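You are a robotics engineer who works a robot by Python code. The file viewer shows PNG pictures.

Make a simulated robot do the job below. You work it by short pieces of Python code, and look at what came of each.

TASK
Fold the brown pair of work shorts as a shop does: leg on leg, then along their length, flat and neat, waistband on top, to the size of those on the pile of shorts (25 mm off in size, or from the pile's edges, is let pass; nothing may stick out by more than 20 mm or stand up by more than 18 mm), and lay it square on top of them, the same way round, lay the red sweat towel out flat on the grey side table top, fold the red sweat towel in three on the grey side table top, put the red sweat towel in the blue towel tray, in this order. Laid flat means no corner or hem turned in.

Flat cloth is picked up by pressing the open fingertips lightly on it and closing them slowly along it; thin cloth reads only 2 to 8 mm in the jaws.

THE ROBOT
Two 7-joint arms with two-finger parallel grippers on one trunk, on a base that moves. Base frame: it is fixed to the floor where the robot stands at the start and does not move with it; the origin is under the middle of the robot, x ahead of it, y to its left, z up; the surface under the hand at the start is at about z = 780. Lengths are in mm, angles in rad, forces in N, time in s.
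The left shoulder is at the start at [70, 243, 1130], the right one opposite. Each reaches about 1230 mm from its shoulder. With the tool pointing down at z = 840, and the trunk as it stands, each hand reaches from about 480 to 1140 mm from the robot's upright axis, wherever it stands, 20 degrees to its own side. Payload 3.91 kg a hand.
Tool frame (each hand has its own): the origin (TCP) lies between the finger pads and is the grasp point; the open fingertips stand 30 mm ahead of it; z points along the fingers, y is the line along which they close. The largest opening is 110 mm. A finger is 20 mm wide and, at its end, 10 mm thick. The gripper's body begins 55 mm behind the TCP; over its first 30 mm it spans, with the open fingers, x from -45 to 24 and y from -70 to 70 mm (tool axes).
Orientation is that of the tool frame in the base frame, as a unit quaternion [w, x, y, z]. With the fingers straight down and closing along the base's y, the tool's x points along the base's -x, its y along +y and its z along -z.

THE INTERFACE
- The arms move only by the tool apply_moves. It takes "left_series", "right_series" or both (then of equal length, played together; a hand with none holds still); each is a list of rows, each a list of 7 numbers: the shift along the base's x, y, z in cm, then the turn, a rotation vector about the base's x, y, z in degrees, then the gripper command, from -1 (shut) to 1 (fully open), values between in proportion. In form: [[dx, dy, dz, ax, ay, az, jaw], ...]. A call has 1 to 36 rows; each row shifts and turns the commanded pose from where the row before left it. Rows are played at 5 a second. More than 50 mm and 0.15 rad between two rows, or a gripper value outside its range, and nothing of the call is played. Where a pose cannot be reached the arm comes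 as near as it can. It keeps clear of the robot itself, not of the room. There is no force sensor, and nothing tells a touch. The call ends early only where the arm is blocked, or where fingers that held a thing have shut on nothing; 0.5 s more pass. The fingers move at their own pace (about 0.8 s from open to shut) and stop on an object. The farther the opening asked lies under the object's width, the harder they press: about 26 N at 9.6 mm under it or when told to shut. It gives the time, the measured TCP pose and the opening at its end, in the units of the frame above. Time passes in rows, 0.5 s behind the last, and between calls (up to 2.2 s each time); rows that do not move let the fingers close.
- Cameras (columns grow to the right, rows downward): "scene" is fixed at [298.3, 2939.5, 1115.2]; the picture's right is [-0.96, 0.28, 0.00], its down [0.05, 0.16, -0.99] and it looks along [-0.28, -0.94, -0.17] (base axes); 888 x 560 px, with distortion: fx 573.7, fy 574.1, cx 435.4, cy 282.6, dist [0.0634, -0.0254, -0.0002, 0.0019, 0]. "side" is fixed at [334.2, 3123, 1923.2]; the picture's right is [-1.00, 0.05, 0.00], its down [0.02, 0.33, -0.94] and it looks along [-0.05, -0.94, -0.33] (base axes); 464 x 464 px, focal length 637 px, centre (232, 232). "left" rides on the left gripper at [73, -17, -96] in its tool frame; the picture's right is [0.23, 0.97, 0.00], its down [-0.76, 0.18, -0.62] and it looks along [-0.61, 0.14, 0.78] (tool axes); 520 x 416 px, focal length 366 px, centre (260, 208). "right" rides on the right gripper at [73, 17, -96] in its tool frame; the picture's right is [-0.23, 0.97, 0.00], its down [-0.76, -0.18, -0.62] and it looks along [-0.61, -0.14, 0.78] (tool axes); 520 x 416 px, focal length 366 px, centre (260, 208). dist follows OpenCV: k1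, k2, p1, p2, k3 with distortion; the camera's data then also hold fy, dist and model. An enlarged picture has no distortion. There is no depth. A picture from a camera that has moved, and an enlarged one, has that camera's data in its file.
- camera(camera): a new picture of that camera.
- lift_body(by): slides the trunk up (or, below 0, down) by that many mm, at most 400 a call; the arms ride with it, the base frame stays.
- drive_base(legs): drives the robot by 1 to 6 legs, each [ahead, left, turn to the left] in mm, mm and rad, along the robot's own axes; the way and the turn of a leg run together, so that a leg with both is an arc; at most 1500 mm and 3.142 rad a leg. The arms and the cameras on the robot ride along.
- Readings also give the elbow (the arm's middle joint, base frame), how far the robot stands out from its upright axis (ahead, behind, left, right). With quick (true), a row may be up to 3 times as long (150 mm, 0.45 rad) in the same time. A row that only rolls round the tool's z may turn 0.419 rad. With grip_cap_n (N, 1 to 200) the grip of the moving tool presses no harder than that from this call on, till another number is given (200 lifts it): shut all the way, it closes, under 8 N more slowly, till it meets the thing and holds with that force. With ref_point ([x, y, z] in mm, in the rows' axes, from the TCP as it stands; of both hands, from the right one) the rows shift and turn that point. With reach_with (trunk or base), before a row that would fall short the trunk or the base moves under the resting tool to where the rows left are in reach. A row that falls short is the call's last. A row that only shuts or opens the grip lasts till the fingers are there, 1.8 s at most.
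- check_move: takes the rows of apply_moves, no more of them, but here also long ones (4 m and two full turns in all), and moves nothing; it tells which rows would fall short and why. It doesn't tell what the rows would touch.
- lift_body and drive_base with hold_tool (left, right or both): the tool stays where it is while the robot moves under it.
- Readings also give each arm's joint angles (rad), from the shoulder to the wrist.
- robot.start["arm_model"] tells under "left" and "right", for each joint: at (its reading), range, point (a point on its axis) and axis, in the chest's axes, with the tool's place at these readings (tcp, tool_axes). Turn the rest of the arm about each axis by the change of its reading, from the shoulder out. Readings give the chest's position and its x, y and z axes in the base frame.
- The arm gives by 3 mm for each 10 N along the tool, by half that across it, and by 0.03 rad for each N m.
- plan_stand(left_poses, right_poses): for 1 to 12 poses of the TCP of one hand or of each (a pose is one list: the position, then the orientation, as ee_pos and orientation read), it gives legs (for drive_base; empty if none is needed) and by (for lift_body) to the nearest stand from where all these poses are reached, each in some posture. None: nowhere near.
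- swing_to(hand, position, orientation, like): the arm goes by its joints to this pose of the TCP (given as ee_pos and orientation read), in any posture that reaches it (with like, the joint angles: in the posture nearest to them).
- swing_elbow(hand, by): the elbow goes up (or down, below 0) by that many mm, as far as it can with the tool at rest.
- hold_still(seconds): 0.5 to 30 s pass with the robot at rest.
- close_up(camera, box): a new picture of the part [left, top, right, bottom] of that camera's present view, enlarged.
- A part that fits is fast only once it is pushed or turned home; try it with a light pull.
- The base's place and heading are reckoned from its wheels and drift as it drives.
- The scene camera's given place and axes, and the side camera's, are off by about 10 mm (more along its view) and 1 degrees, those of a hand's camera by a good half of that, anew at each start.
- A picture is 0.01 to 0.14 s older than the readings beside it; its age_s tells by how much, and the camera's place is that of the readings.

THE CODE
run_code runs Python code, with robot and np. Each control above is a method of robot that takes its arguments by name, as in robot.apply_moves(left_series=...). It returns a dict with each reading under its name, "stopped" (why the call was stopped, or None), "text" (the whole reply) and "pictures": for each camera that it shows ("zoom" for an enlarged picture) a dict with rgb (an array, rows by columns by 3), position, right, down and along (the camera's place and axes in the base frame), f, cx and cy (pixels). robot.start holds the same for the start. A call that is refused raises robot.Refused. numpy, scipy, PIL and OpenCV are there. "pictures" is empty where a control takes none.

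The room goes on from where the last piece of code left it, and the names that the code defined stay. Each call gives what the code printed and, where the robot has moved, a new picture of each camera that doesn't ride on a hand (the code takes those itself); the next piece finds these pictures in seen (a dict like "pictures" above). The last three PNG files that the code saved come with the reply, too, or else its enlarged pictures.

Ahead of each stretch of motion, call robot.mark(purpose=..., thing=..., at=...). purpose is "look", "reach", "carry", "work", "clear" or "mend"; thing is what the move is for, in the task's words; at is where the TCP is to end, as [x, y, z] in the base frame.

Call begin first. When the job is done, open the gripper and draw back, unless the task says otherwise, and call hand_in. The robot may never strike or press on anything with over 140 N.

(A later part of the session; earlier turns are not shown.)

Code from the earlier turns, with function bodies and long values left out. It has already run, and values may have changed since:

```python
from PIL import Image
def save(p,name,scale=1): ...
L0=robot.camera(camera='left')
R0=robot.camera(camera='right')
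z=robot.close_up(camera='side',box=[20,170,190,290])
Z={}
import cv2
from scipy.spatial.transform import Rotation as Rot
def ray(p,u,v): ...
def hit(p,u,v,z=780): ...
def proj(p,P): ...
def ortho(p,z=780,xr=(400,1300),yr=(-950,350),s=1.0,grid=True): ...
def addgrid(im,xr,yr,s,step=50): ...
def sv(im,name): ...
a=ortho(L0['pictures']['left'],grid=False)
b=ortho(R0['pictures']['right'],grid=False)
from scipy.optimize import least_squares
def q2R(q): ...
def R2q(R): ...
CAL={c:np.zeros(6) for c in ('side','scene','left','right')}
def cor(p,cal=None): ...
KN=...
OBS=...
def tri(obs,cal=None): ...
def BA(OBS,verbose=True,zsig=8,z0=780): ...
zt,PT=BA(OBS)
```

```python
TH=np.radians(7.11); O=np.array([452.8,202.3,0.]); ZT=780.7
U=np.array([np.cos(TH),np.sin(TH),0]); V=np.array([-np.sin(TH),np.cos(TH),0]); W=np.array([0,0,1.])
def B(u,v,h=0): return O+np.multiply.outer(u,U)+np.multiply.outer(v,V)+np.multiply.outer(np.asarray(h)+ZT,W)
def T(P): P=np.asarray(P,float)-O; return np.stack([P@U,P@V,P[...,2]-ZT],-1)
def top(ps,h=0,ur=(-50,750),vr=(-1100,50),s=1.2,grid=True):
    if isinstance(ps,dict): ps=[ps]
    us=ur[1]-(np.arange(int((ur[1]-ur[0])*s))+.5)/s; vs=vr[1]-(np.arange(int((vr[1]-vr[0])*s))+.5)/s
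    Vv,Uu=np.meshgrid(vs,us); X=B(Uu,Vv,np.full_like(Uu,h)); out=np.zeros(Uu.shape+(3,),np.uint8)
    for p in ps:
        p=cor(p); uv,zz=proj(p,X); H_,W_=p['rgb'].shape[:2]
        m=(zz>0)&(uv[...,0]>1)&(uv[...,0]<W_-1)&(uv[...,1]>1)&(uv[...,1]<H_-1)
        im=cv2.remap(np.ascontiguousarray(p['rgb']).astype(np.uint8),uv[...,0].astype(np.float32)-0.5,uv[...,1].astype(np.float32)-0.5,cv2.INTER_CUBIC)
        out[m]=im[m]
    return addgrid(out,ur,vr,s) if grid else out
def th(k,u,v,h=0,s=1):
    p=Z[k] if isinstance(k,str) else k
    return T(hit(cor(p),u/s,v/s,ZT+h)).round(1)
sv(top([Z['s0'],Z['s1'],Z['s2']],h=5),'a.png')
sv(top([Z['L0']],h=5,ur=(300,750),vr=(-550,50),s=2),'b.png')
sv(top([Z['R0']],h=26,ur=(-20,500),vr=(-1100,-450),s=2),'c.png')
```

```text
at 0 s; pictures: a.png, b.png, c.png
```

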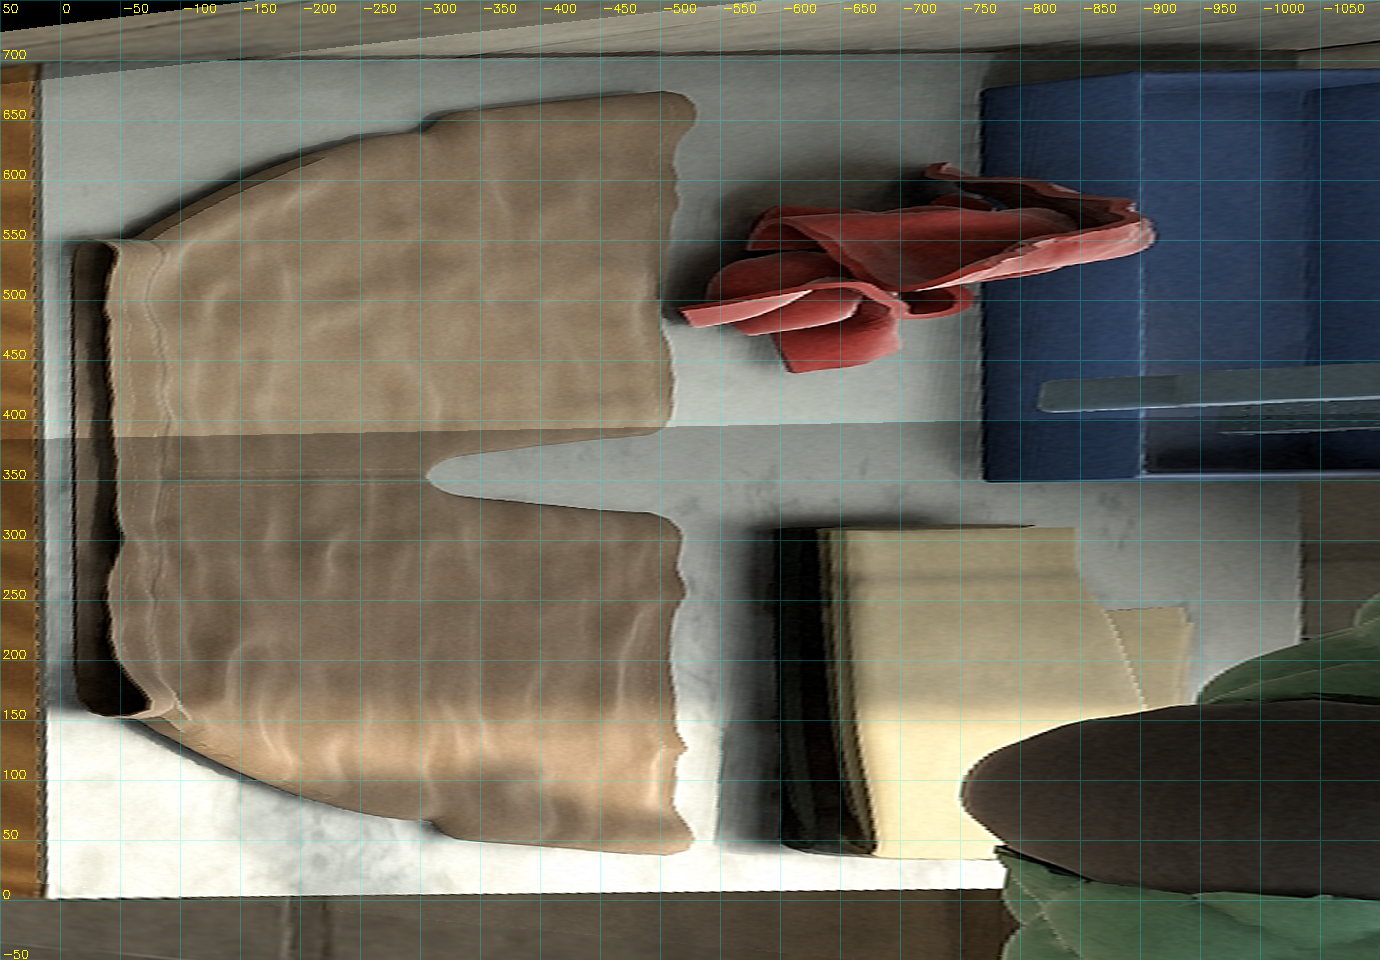

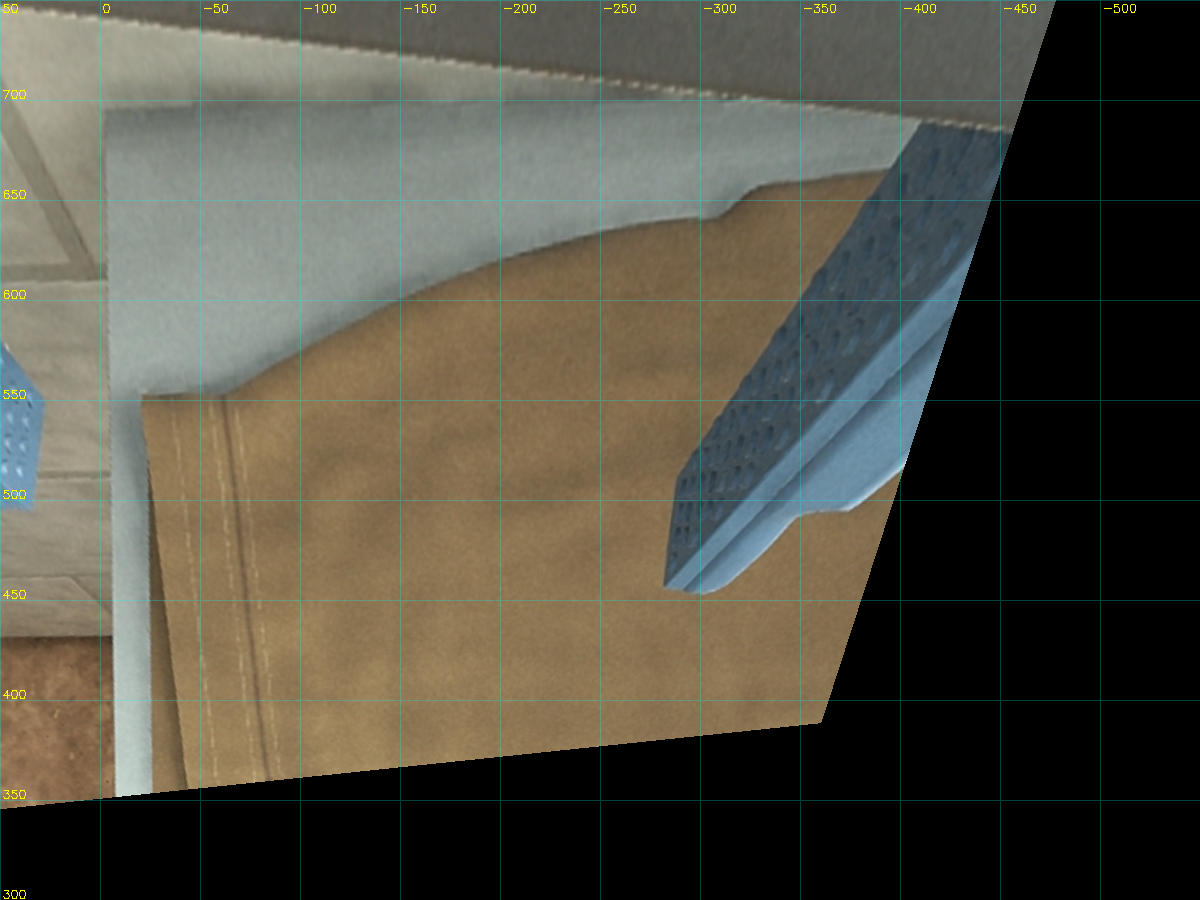

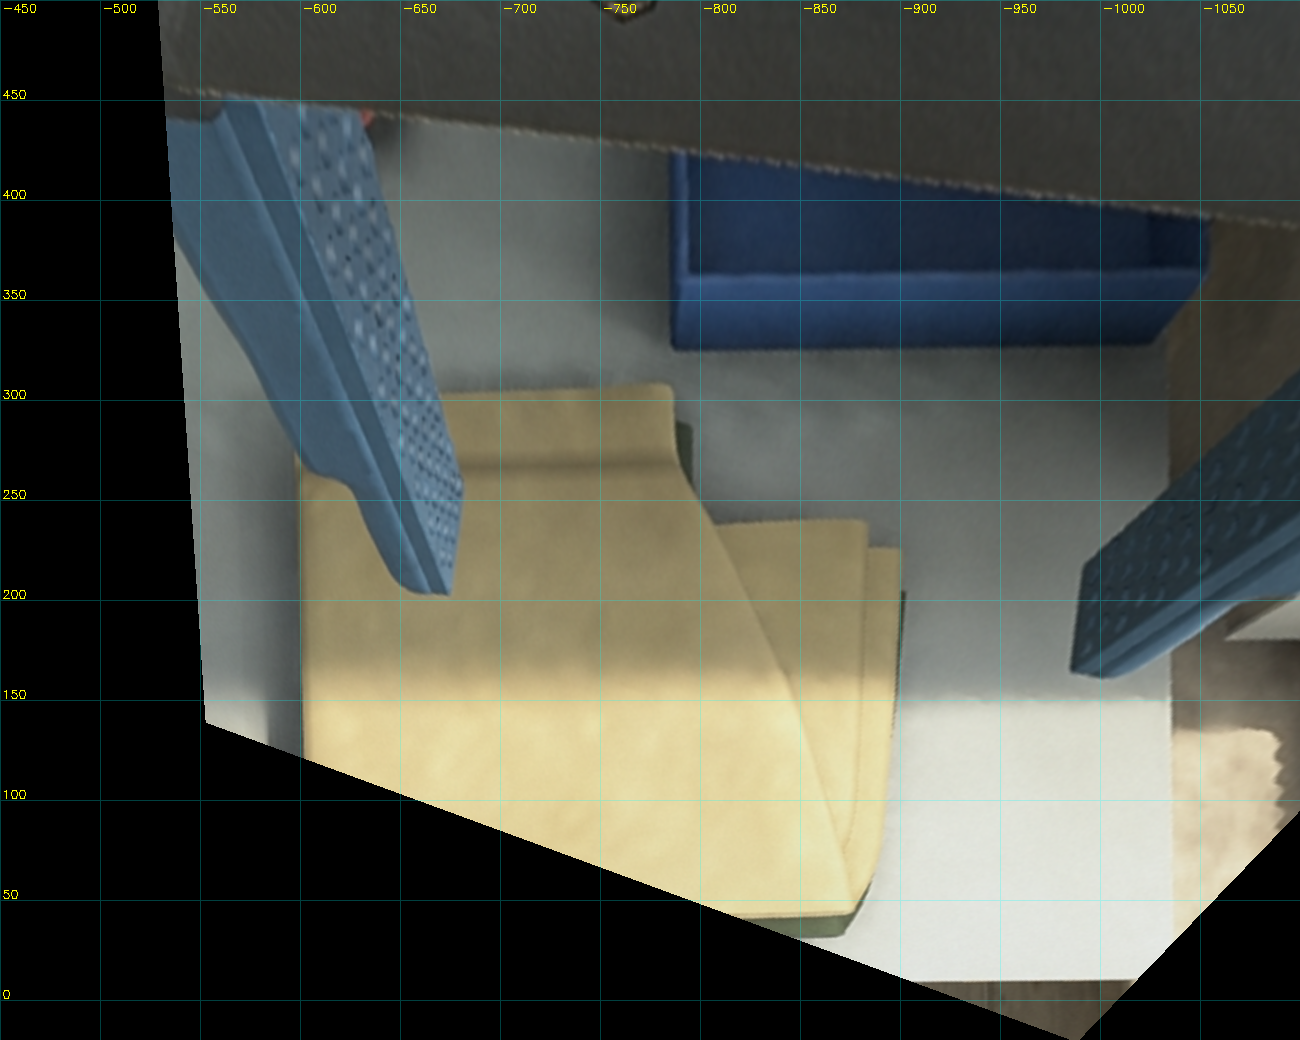

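```python
Z['s4']=dict(robot.close_up(camera='side',box=[140,110,420,390])['pictures']['zoom'],cam='side')
Z['c4']=dict(robot.close_up(camera='scene',box=[170,110,520,370])['pictures']['zoom'],cam='scene')
save(Z['s4'],'a.png',2); save(Z['c4'],'b.png',1.5)
r=robot.check_move(right_series=[[-5,25,-20,0,0,0,1]]); print(r)
```

```text
{'stopped': None, 'text': 'every row is in reach', 'every row is in reach': '', 'pictures': {}}
at 0 s; pictures: scene, side, a.png, b.png
```

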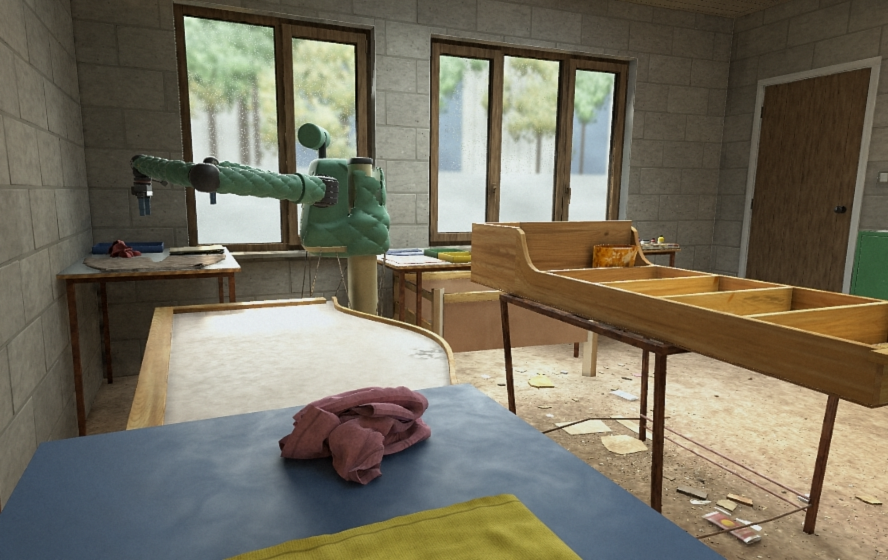

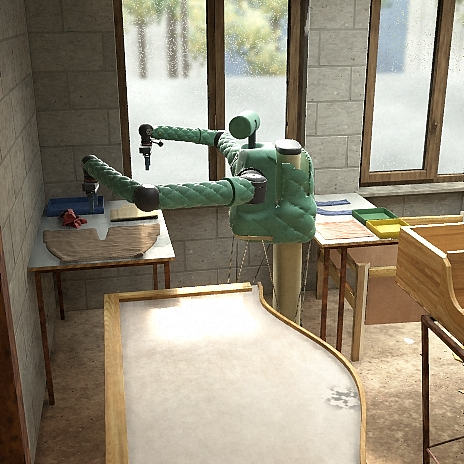

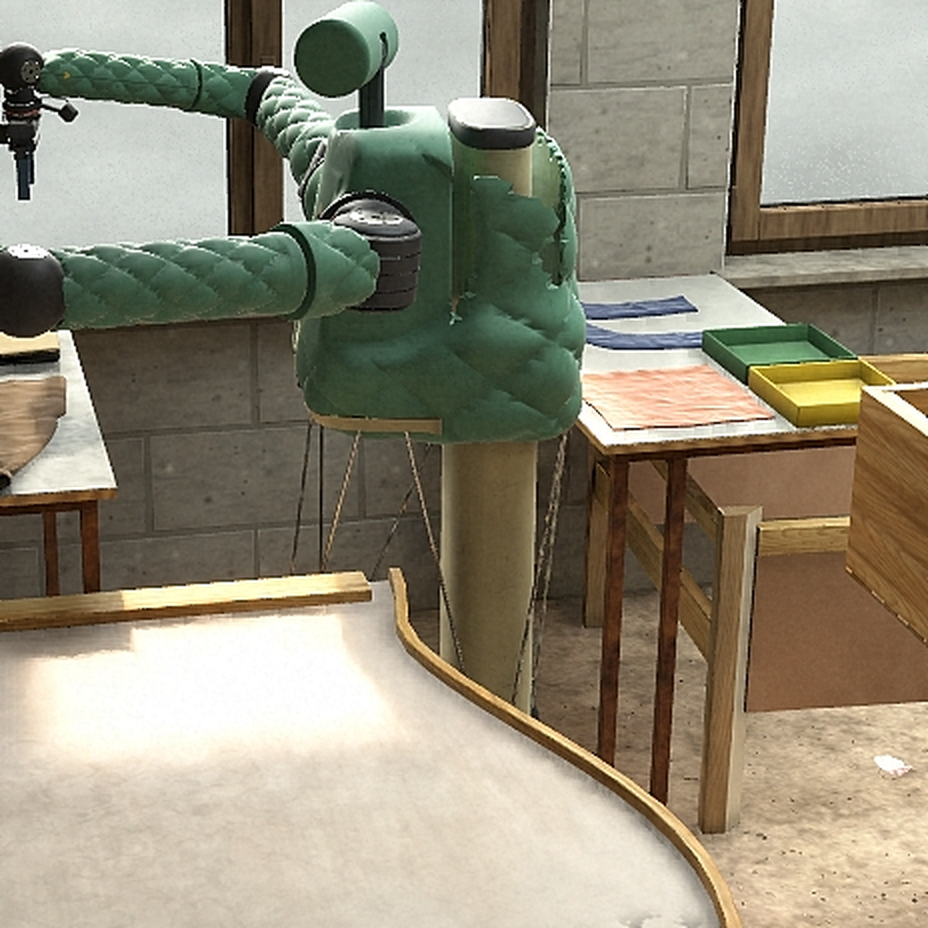

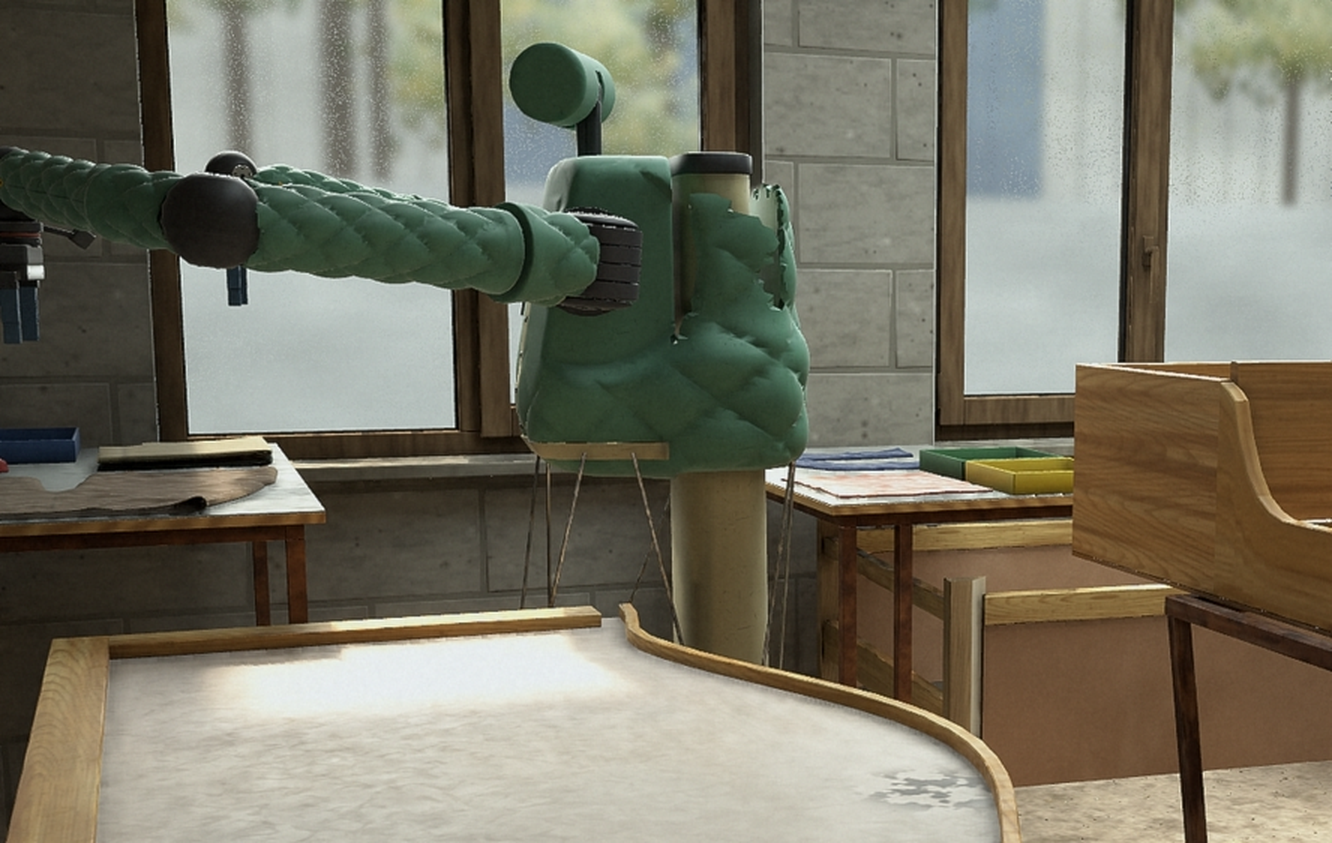

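```python
Z['s5']=dict(robot.close_up(camera='side',box=[305,180,415,290])['pictures']['zoom'],cam='side')
Z['c5']=dict(robot.close_up(camera='scene',box=[360,215,508,308])['pictures']['zoom'],cam='scene')
Z['c6']=dict(robot.close_up(camera='scene',box=[40,200,400,440])['pictures']['zoom'],cam='scene')
save(Z['s5'],'a.png',2); save(Z['c5'],'b.png',1.5); save(Z['c6'],'c.png',1.5)
print('table2 corner',T(tri([(Z['s4'],606/2,447/2),(Z['c4'],838/1.5,506/1.5)])))
print('bed corner',T(tri([(Z['s4'],396/2,568/2),(Z['c4'],627/1.5,603/1.5)])))
print('window corner',T(tri([(Z['s4'],761/2,204/2),(Z['c4'],965/1.5,394/1.5)])))
print('wall/window edge',T(tri([(Z['s4'],726/2,255/2),(Z['c4'],934/1.5,440/1.5)])))
```

```text
table2 corner [-801.51583922 -133.65496258  -42.53043607]
bed corner [-417.73433087   26.87359222 -152.63271822]
window corner [-1504.9377688  -1256.86470042    52.53702608]
wall/window edge [-1422.25621244 -1236.02164144   -50.21727103]
at 0 s; pictures: a.png, b.png, c.png
```

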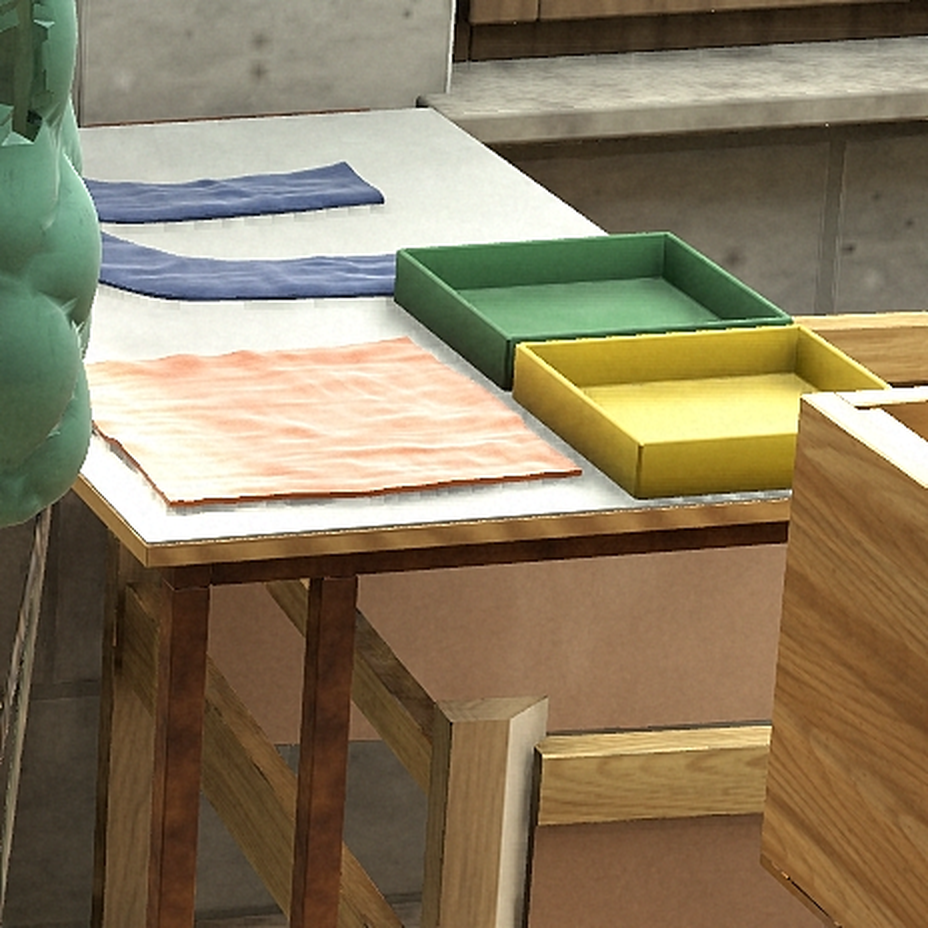

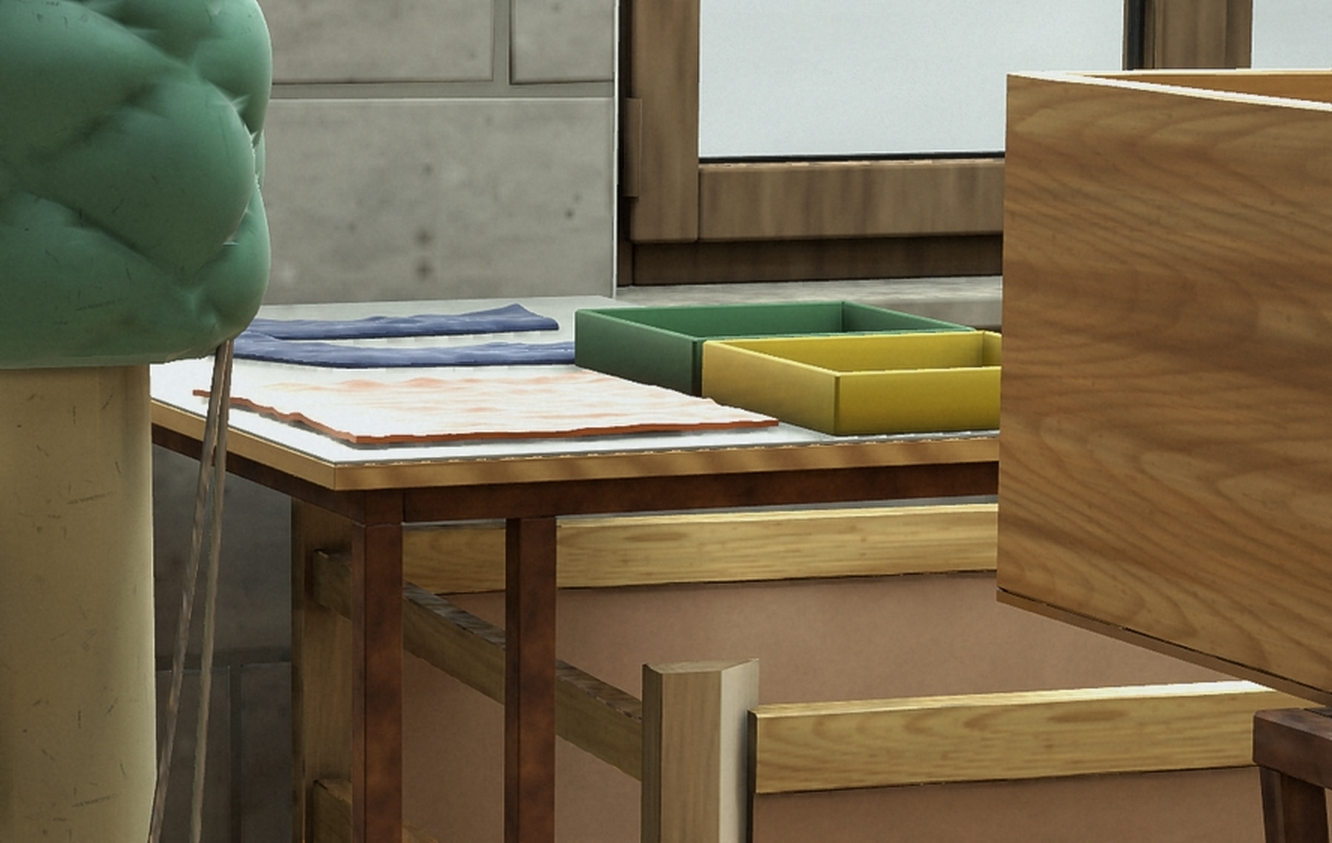

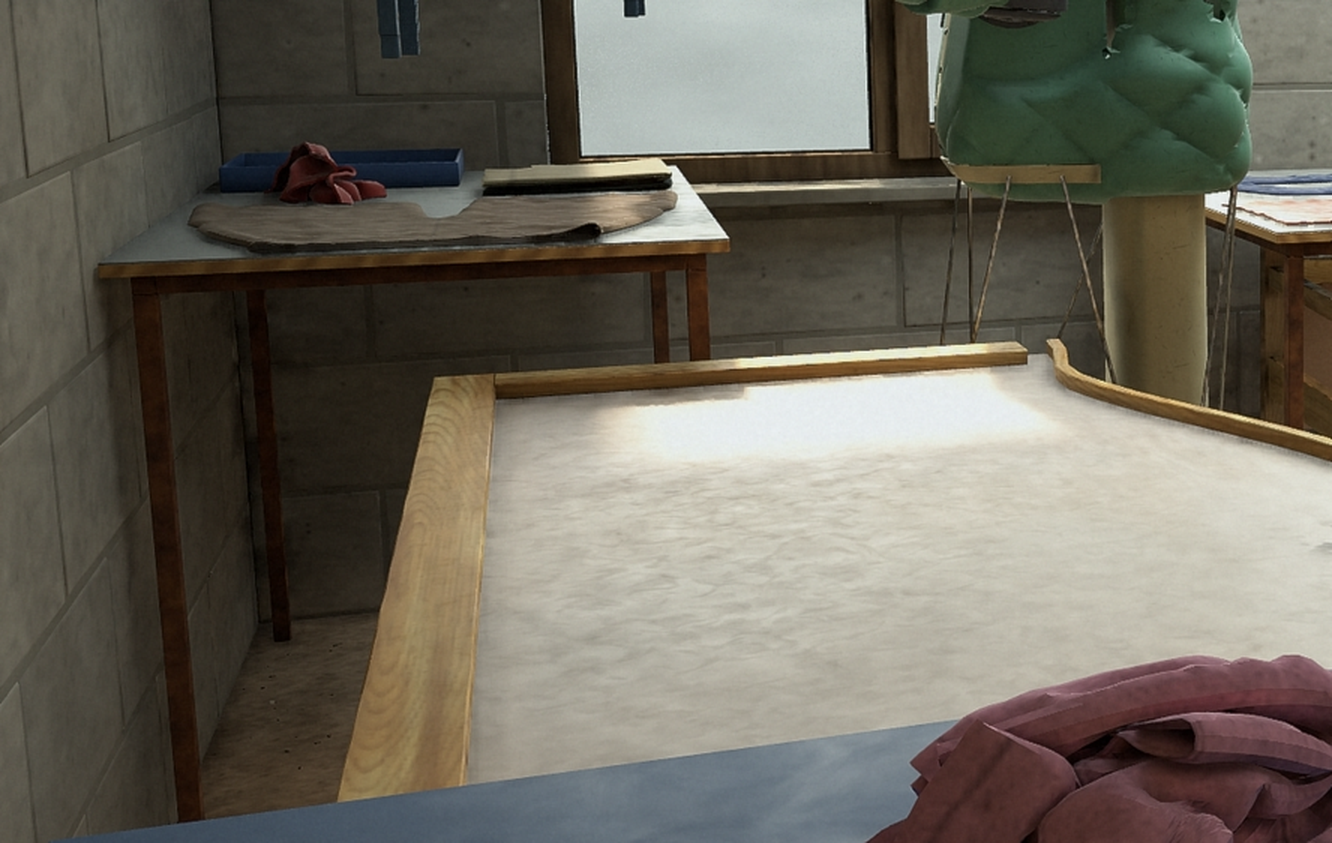

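```python
Z['R0z']=dict(robot.close_up(camera='right',box=[0,120,200,330])['pictures']['zoom'],cam='right')
save(Z['R0z'],'a.png',2)
# refine table axes from long near edge
pts=np.array([hit(cor(Z['s2']),790/2,175/2,ZT),hit(cor(Z['s2']),927/2,645/2,ZT),PT['T_nl'],hit(cor(Z['R0']),1,48.5,ZT),hit(cor(Z['R0']),100,0.5,ZT)])
print(pts.round(1)); k=np.polyfit(pts[:,1],pts[:,0],1); print(np.degrees(np.arctan(-k[0])))
AM=robot.start['arm_model']
def fk(side,q,full=False):
    m=AM[side]; R=np.eye(3); t=np.zeros(3); P=[];Ax=[]
    for i in range(7):
        a=np.array(m['axis'][i]); a=a/np.linalg.norm(a); p=np.array(m['point'][i])
        P.append(R@p+t); Ax.append(R@a)
        Ri=Rot.from_rotvec(a*(q[i]-m['at'][i])).as_matrix()
        t=t+R@(p-Ri@p); R=R@Ri
    tcp=R@np.array(m['tcp'])+t; Rt=R@np.array(m['tool_axes']).T
    return (tcp,Rt,np.array(P),np.array(Ax)) if full else (tcp,Rt)
print(fk('left',AM['left']['at']))
```

```text
[[ 558.6 -590.8  780.7]
 [ 468.1   91.8  780.7]
 [ 452.8  202.3  780.7]
 [ 592.4 -826.1  780.7]
 [ 575.6 -705.5  780.7]]
7.685348971340313
(array([825.1, 113.5, -72.2]), array([[-9.998e-01, -1.000e-04,  1.730e-02],
       [-2.000e-04,  1.000e+00, -5.900e-03],
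       [-1.730e-02, -6.000e-03, -9.998e-01]]))
at 0 s; pictures: a.png
```

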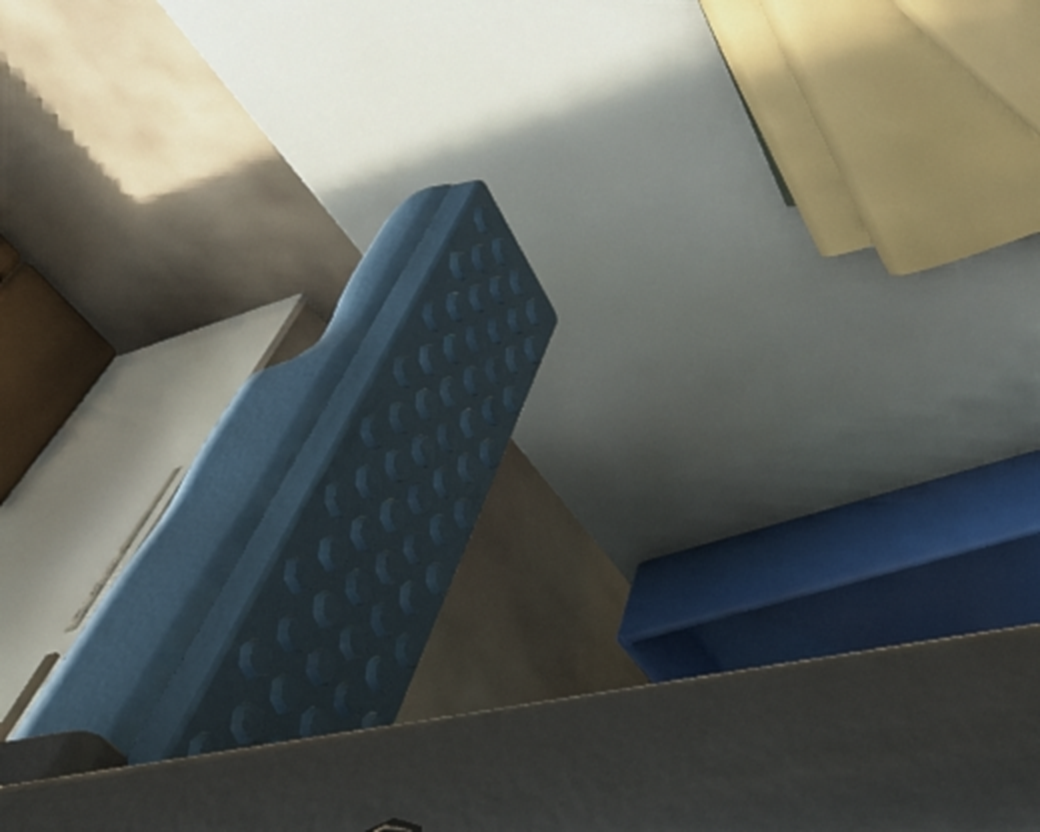

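```python
TH=np.radians(7.7); O=np.array([453.0,202.3,0.])
U=np.array([np.cos(TH),np.sin(TH),0]); V=np.array([-np.sin(TH),np.cos(TH),0])
def cross_vert(p1,uv1,p2,uv2):
    a=cor(p1); b=cor(p2); d1=ray(a,*uv1); d2=ray(b,*uv2)
    s=np.linalg.solve(np.stack([d1[:2],-d2[:2]],1),(b['position']-a['position'])[:2]); return T(a['position']+s[0]*d1)
print('reveal edge',cross_vert(Z['R0z'],(303/2,293/2),Z['c3'],(612/1.5,330/1.5)))
print('frame',cross_vert(Z['R0z'],(116/2,354/2),Z['c3'],(616/1.5,330/1.5)))
for zz in (-30,-50,-70): print(zz,th('R0z',303,293,zz,2),th('R0z',116,354,zz,2))
print(T([3.6,-3.5,0]),T([172,-773,1171]))
print('table right edge',th('R0z',160,2,0,2),th('R0z',628,582,0,2))
```

```text
reveal edge [  207.28756664 -1131.63179718   -54.81516678]
frame [  204.4772729  -1218.26517274   -52.19753816]
-30 [  195.6 -1110.8   -30. ] [  194.1 -1195.2   -30. ]
-50 [  205.  -1127.6   -50. ] [  203.4 -1216.    -50. ]
-70 [  214.5 -1144.4   -70. ] [  212.8 -1236.7   -70. ]
[-472.92220691 -143.73095077 -780.7       ] [-409.14300576 -928.85579658  390.3       ]
table right edge [   78.7 -1056.1     0. ] [  347.3 -1057.      0. ]
at 0 s; pictures: none, as the robot has not moved
```

```python
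robot.mark(purpose='reach',thing='brown work shorts',at=B(440,-115,262).round().tolist())
r=robot.drive_base(legs=[[79,-81,0.14]]); print(r['text'])
ST=r
def snap(cam,key=None,box=None):
    if box is None: p=dict(robot.camera(camera=cam)['pictures'][cam],cam=cam)
    else: p=dict(robot.close_up(camera=cam,box=list(box))['pictures']['zoom'],cam=cam)
    if key: Z[key]=p
    return p
snap('left','L1'); snap('right','R1')
save(Z['L1'],'a.png',2); save(Z['R1'],'b.png',2)
sv(top([Z['L1'],Z['R1']],h=0),'c.png')
```

```text
t: 1.5
left_ee_pos: [903.6, 150.7, 1044.7]
left_orientation: [0.001, -0.07, 0.998, -0.001]
left_finger_gap: 110.2
left_joint angles: [1.667, 0.59, -1.501, 1.595, 1.648, -1.684, 1.012]
left_elbow: [547.0, 508.0, 1178.0]
right_ee_pos: [778.4, -544.5, 1080.7]
right_orientation: [0.001, -0.069, 0.998, 0.0]
right_finger_gap: 110.2
right_joint angles: [2.03, 1.436, -1.782, 1.957, -1.428, 1.768, -2.613]
right_elbow: [363.0, -817.0, 1171.0]
trunk travel left (down, up): [-575.0, 365.0]
robot x, y, heading: [87.5, -71.9, 0.136]
stands out: [900.0, 270.0, 600.0, 860.0]
chest position: [94.7, -75.5, 1129.1]
chest axes: [[0.9903, 0.1386, -0.0073], [-0.1386, 0.9903, 0.0021], [0.0075, -0.0011, 1.0]]
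at 2 s; pictures: scene, side, a.png, b.png, c.png
```

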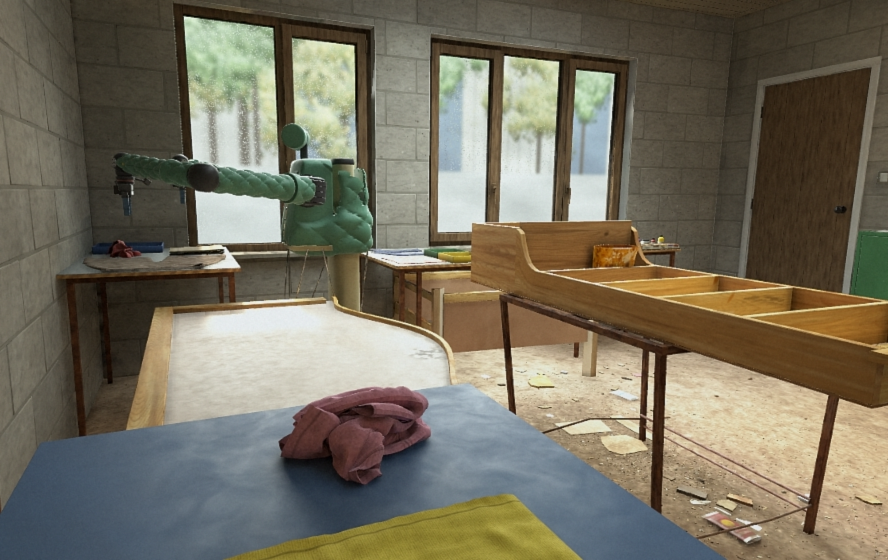

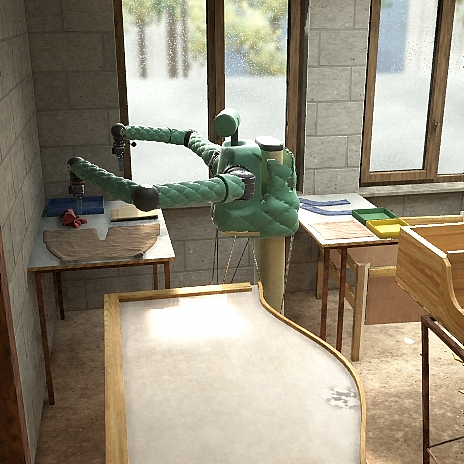

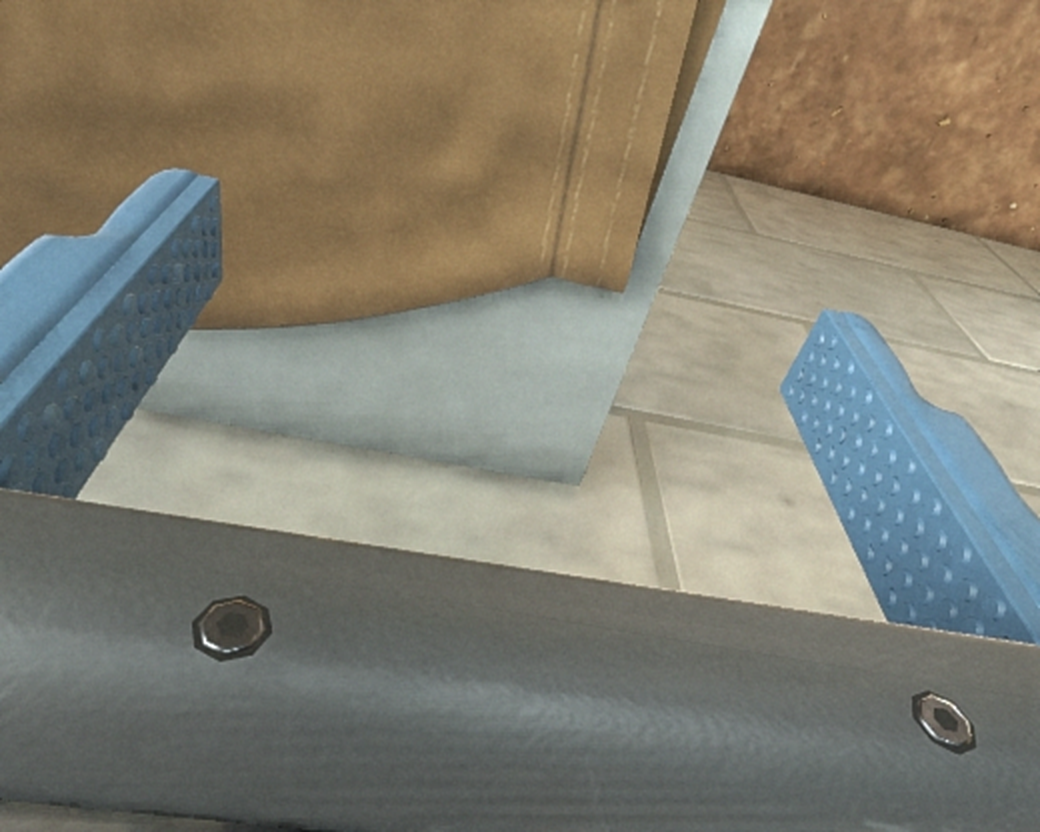

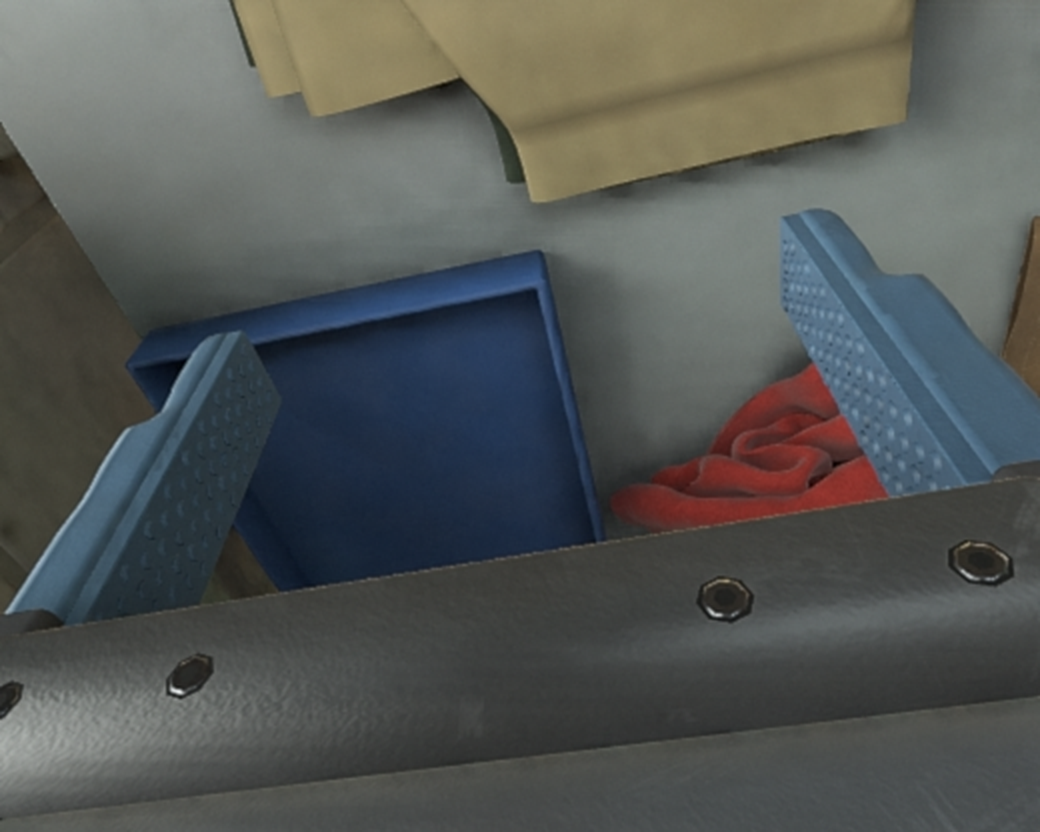

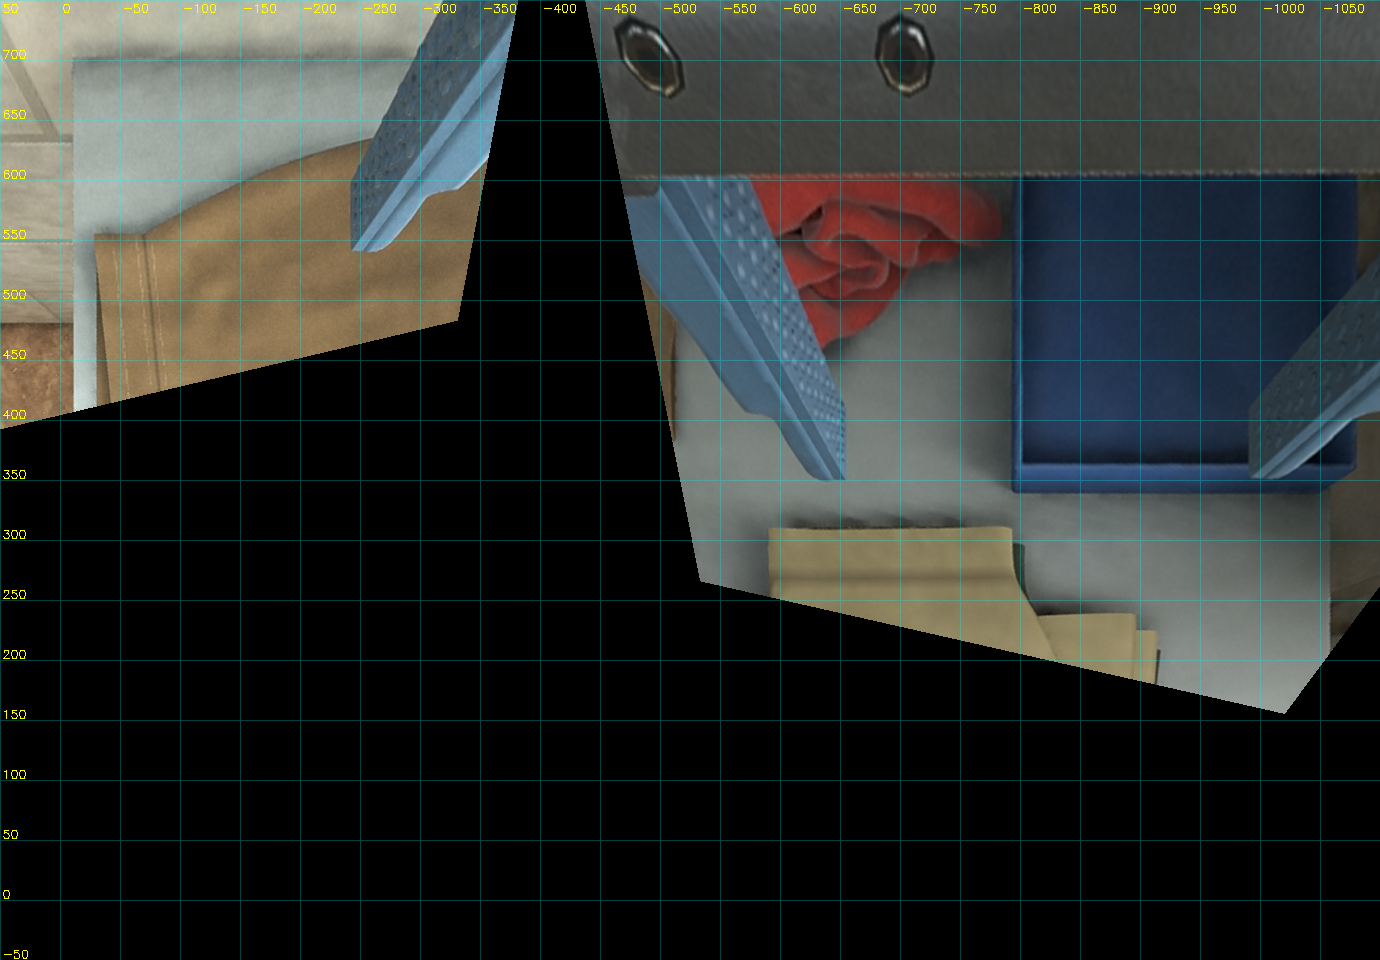

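```python
from scipy.interpolate import PchipInterpolator, CubicSpline
R0m=np.diag([-1.,1,-1])
def ori(yaw=0,lu=0,lv=0):
    # yaw about up (0: camera toward robot), then fingers lean toward +U by lu, toward +V by lv (deg)
    return Rot.from_rotvec(U*np.radians(lv))*Rot.from_rotvec(-V*np.radians(lu))*Rot.from_rotvec(W*(TH+np.radians(yaw)))*Rot.from_matrix(R0m)
def pose(w):
    # w = u,v,h (fingertip centre), yaw, lu, lv, gap
    R=ori(*w[3:6]); return B(w[0],w[1],w[2])-R.apply([0,0,30.]),R,w[6]
def meas(side,r=None):
    r=r or ST; return np.array(r[side+'_ee_pos'],float),Rot.from_matrix(q2R(r[side+'_orientation']))
def tip(side,r=None):
    p,R=meas(side,r); return T(p+R.apply([0,0,30.]))
CMD={s:[*meas(s),110.] for s in('left','right')}
WP={s:np.array([*tip(s),0.3,0,0,110.]) for s in('left','right')}
def rows(side,ws):
    p,R,g=CMD[side]; out=[]
    for w in ws:
        p2,R2,g2=pose(w)
        out.append([*((p2-p)/10),*np.degrees((R2*R.inv()).as_rotvec()),float(np.clip(g2/55-1,-1,1))]); p,R=p2,R2
    return [[float(x) for x in r] for r in out]
def path(side,wps,n,ease=True,ts=None,start=None):
    P=np.array([WP[side] if start is None else start]+[list(w) for w in wps],float)
    if ts is None:
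        d=np.maximum(np.linalg.norm(np.diff(P[:,:3],axis=0),axis=1),np.abs(np.diff(P[:,3:6],axis=0)).max(1)*5)+1e-3
        ts=np.r_[0,np.cumsum(d)]
    ts=np.array(ts,float)/ts[-1]
    s=np.arange(1,n+1)/n
    if ease:
        a=min(0.25,2.5/n); x=np.linspace(0,1,400); v=np.minimum(1,np.minimum(x,1-x)/a+0.1); c=np.r_[0,np.cumsum((v[1:]+v[:-1])/2)]; s=np.interp(s,x,c/c[-1])
    return PchipInterpolator(ts,P)(s)
def chk(L=None,R=None):
    kw={}
    if L is not None: kw['left_series']=rows('left',L)
    if R is not None: kw['right_series']=rows('right',R)
    for k,v in kw.items():
        a=np.array(v); print(k,len(v),'max step mm %.1f deg %.1f'%(np.linalg.norm(a[:,:3],axis=1).max()*10,np.linalg.norm(a[:,3:6],axis=1).max()))
    t=robot.check_move(**kw)['text']; print(t); return t.startswith('every')
def status():
    for s in('left','right'):
        p,R=meas(s); print(s,'tip',tip(s).round(1),'err',((p-CMD[s][0])@np.stack([U,V,W],1)).round(1),'rot',np.degrees((R*CMD[s][1].inv()).as_rotvec()).round(1),'gap',ST[s+'_finger_gap'],'elbow',T(ST[s+'_elbow']).round(),'q',ST[s+'_joint angles'])
    print('t',ST['t'],'stopped',ST['stopped'],'chest z',ST['chest position'][2])
def go(L=None,R=None,quiet=False,**extra):
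    global ST
    kw={}
    if L is not None: kw['left_series']=rows('left',L)
    if R is not None: kw['right_series']=rows('right',R)
    ST=robot.apply_moves(**kw,**extra)
    for s,ws in(('left',L),('right',R)):
        if ws is not None: CMD[s]=list(pose(ws[-1])); WP[s]=np.array(ws[-1],float)
    if ST['stopped']: print('STOPPED',ST['text'])
    if not quiet: status()
    return ST
def mark(purpose,thing,w): robot.mark(purpose=purpose,thing=thing,at=[round(float(x)) for x in pose(w)[0]])
print(WP)
hl=[160,-45,150,-90,0,0,56]; hr=[48,-465,150,-90,0,0,50]
Lp=path('left',[hl],14); Rp=path('right',[hr],14)
if chk(Lp,Rp):
    mark('reach','brown work shorts',hr); go(Lp,Rp)
    snap('left','L2'); snap('right','R2'); save(Z['L2'],'a.png',2); save(Z['R2'],'b.png',2)
    sv(top([Z['L2'],Z['R2']],h=5,ur=(-100,450),vr=(-850,50),s=1.5),'c.png')
```

```text
{'left': array([ 4.39679334e+02, -1.11572614e+02,  2.34000120e+02,  3.00000000e-01,
        0.00000000e+00,  0.00000000e+00,  1.10000000e+02]), 'right': array([ 2.22464899e+02, -7.83669276e+02,  2.70000060e+02,  3.00000000e-01,
        0.00000000e+00,  0.00000000e+00,  1.10000000e+02])}
left_series 14 max step mm 25.0 deg 7.5
right_series 14 max step mm 32.0 deg 7.5
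right hand would fall short: row 13, 14 (row 13: joint 4 at its end (1 is at the shoulder); short by 20.0 mm and 0.087 rad; the last pose is in reach with the trunk moved by -100.0 mm; with reach_with the robot looks for a place from which the rows are in reach)
at 2 s; pictures: scene, side
```

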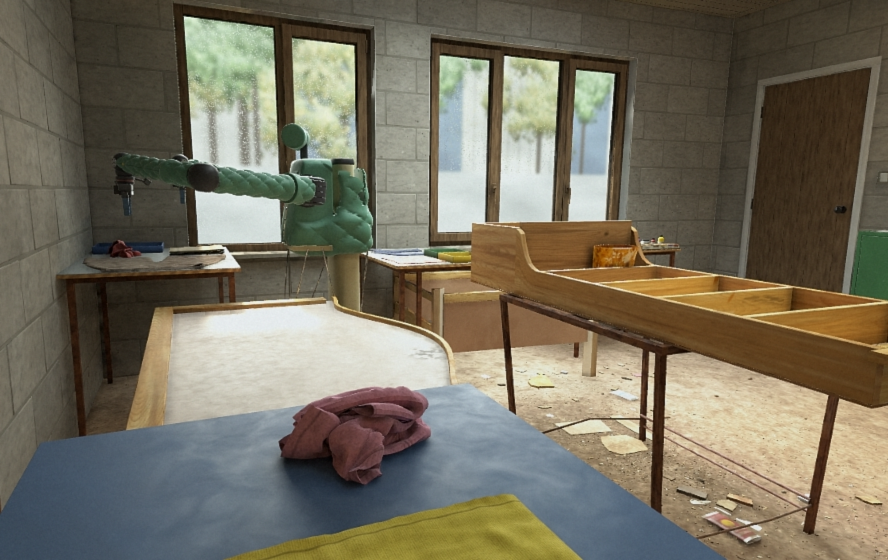

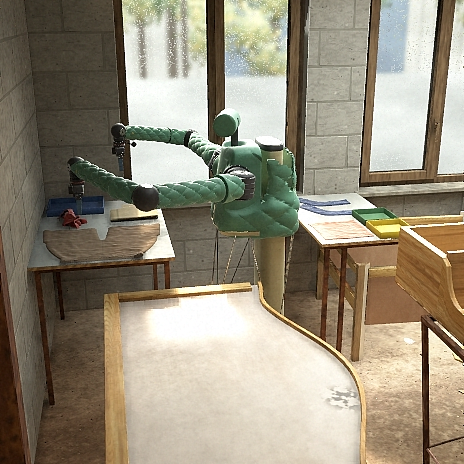

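```python
for s in('left','right'):
    for j4 in (0.035,0.3,0.6,2.3,2.4,2.513):
        q=list(AM[s]['at']); q[3]=j4; _,_,P,_=fk(s,q,True); print(s,j4,np.linalg.norm(P[5]-P[1]).round())
def chest(r=None):
    r=r or ST; return np.array(r['chest position'],float),np.array(r['chest axes'],float).T
cp,cR=chest()
for s in('left','right'):
    p,R,P,_=fk(s,ST[s+'_joint angles'],True); print(s,(cp+cR@p-meas(s)[0]).round(1),(cp+cR.T@p-meas(s)[0]).round(1),'shoulder',T(cp+cR@P[1]).round(),'wrist',T(cp+cR@P[5]).round())
```

```text
left 0.035 1041.0
left 0.3 1039.0
left 0.6 1015.0
left 2.3 494.0
left 2.4 448.0
left 2.513 394.0
right 0.035 1041.0
right 0.3 1040.0
right 0.6 1016.0
right 2.3 494.0
right 2.4 448.0
right 2.513 394.0
left [-9.7  1.3  7.4] [  23.1 -227.2   19.2] shoulder [-333.   19.  349.] wrist [ 428. -108.  461.]
right [-10.5   1.7   7.5] [-164.1 -165.3   18.2] shoulder [-331. -466.  349.] wrist [ 210. -780.  498.]
at 2 s; pictures: none, as the robot has not moved
```

```python
hl=[160,-45,130,-90,0,0,56]; hr=[50,-465,130,-90,-4,0,50]
mark('reach','brown work shorts',hr)
ST=robot.lift_body(by=120,hold_tool='both'); status()
for s in('left','right'): CMD[s][:2]=meas(s); WP[s][:3]=tip(s)
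Lp=path('left',[hl],14); Rp=path('right',[hr],14)
if chk(Lp,Rp):
    go(Lp,Rp)
    snap('left','L2'); snap('right','R2'); save(Z['L2'],'a.png',2); save(Z['R2'],'b.png',2)
    sv(top([Z['L2'],Z['R2']],h=5,ur=(-100,450),vr=(-850,50),s=1.5),'c.png')
```

```text
left tip [ 442.  -113.5  231.9] err [ 2.5 -1.9 -2.1] rot [ 0.1  0.2 -0. ] gap 110.2 elbow [135. 293. 460.] q [1.557, 0.597, -1.564, 1.613, 1.553, -1.564, 1.016]
right tip [ 224.4 -785.   267.4] err [ 2.1 -1.4 -2.6] rot [0.1 0.4 0. ] gap 110.2 elbow [ -236. -1001.   488.] q [1.936, 1.464, -1.906, 1.991, -1.529, 1.576, -2.618]
t 4.0 stopped None chest z 1246.7
left_series 14 max step mm 25.7 deg 7.5
right_series 14 max step mm 32.5 deg 7.5
every row is in reach
left tip [158.9 -43.2 131.2] err [-1.2  1.8  1.2] rot [-0.1 -0.1  0. ] gap 57.1 elbow [ 12. 434. 424.] q [1.457, 0.939, -1.703, 2.29, 1.363, -1.443, -0.206]
right tip [  49.2 -463.7  132.7] err [-0.8  1.5  2.7] rot [-0.2 -0.1  0.1] gap 51.0 elbow [ -56. -935.  479.] q [1.663, 1.108, -1.984, 2.498, -1.754, 1.354, -0.171]
t 7.9 stopped None chest z 1248.9
at 8 s; pictures: scene, side, a.png, b.png, c.png
```

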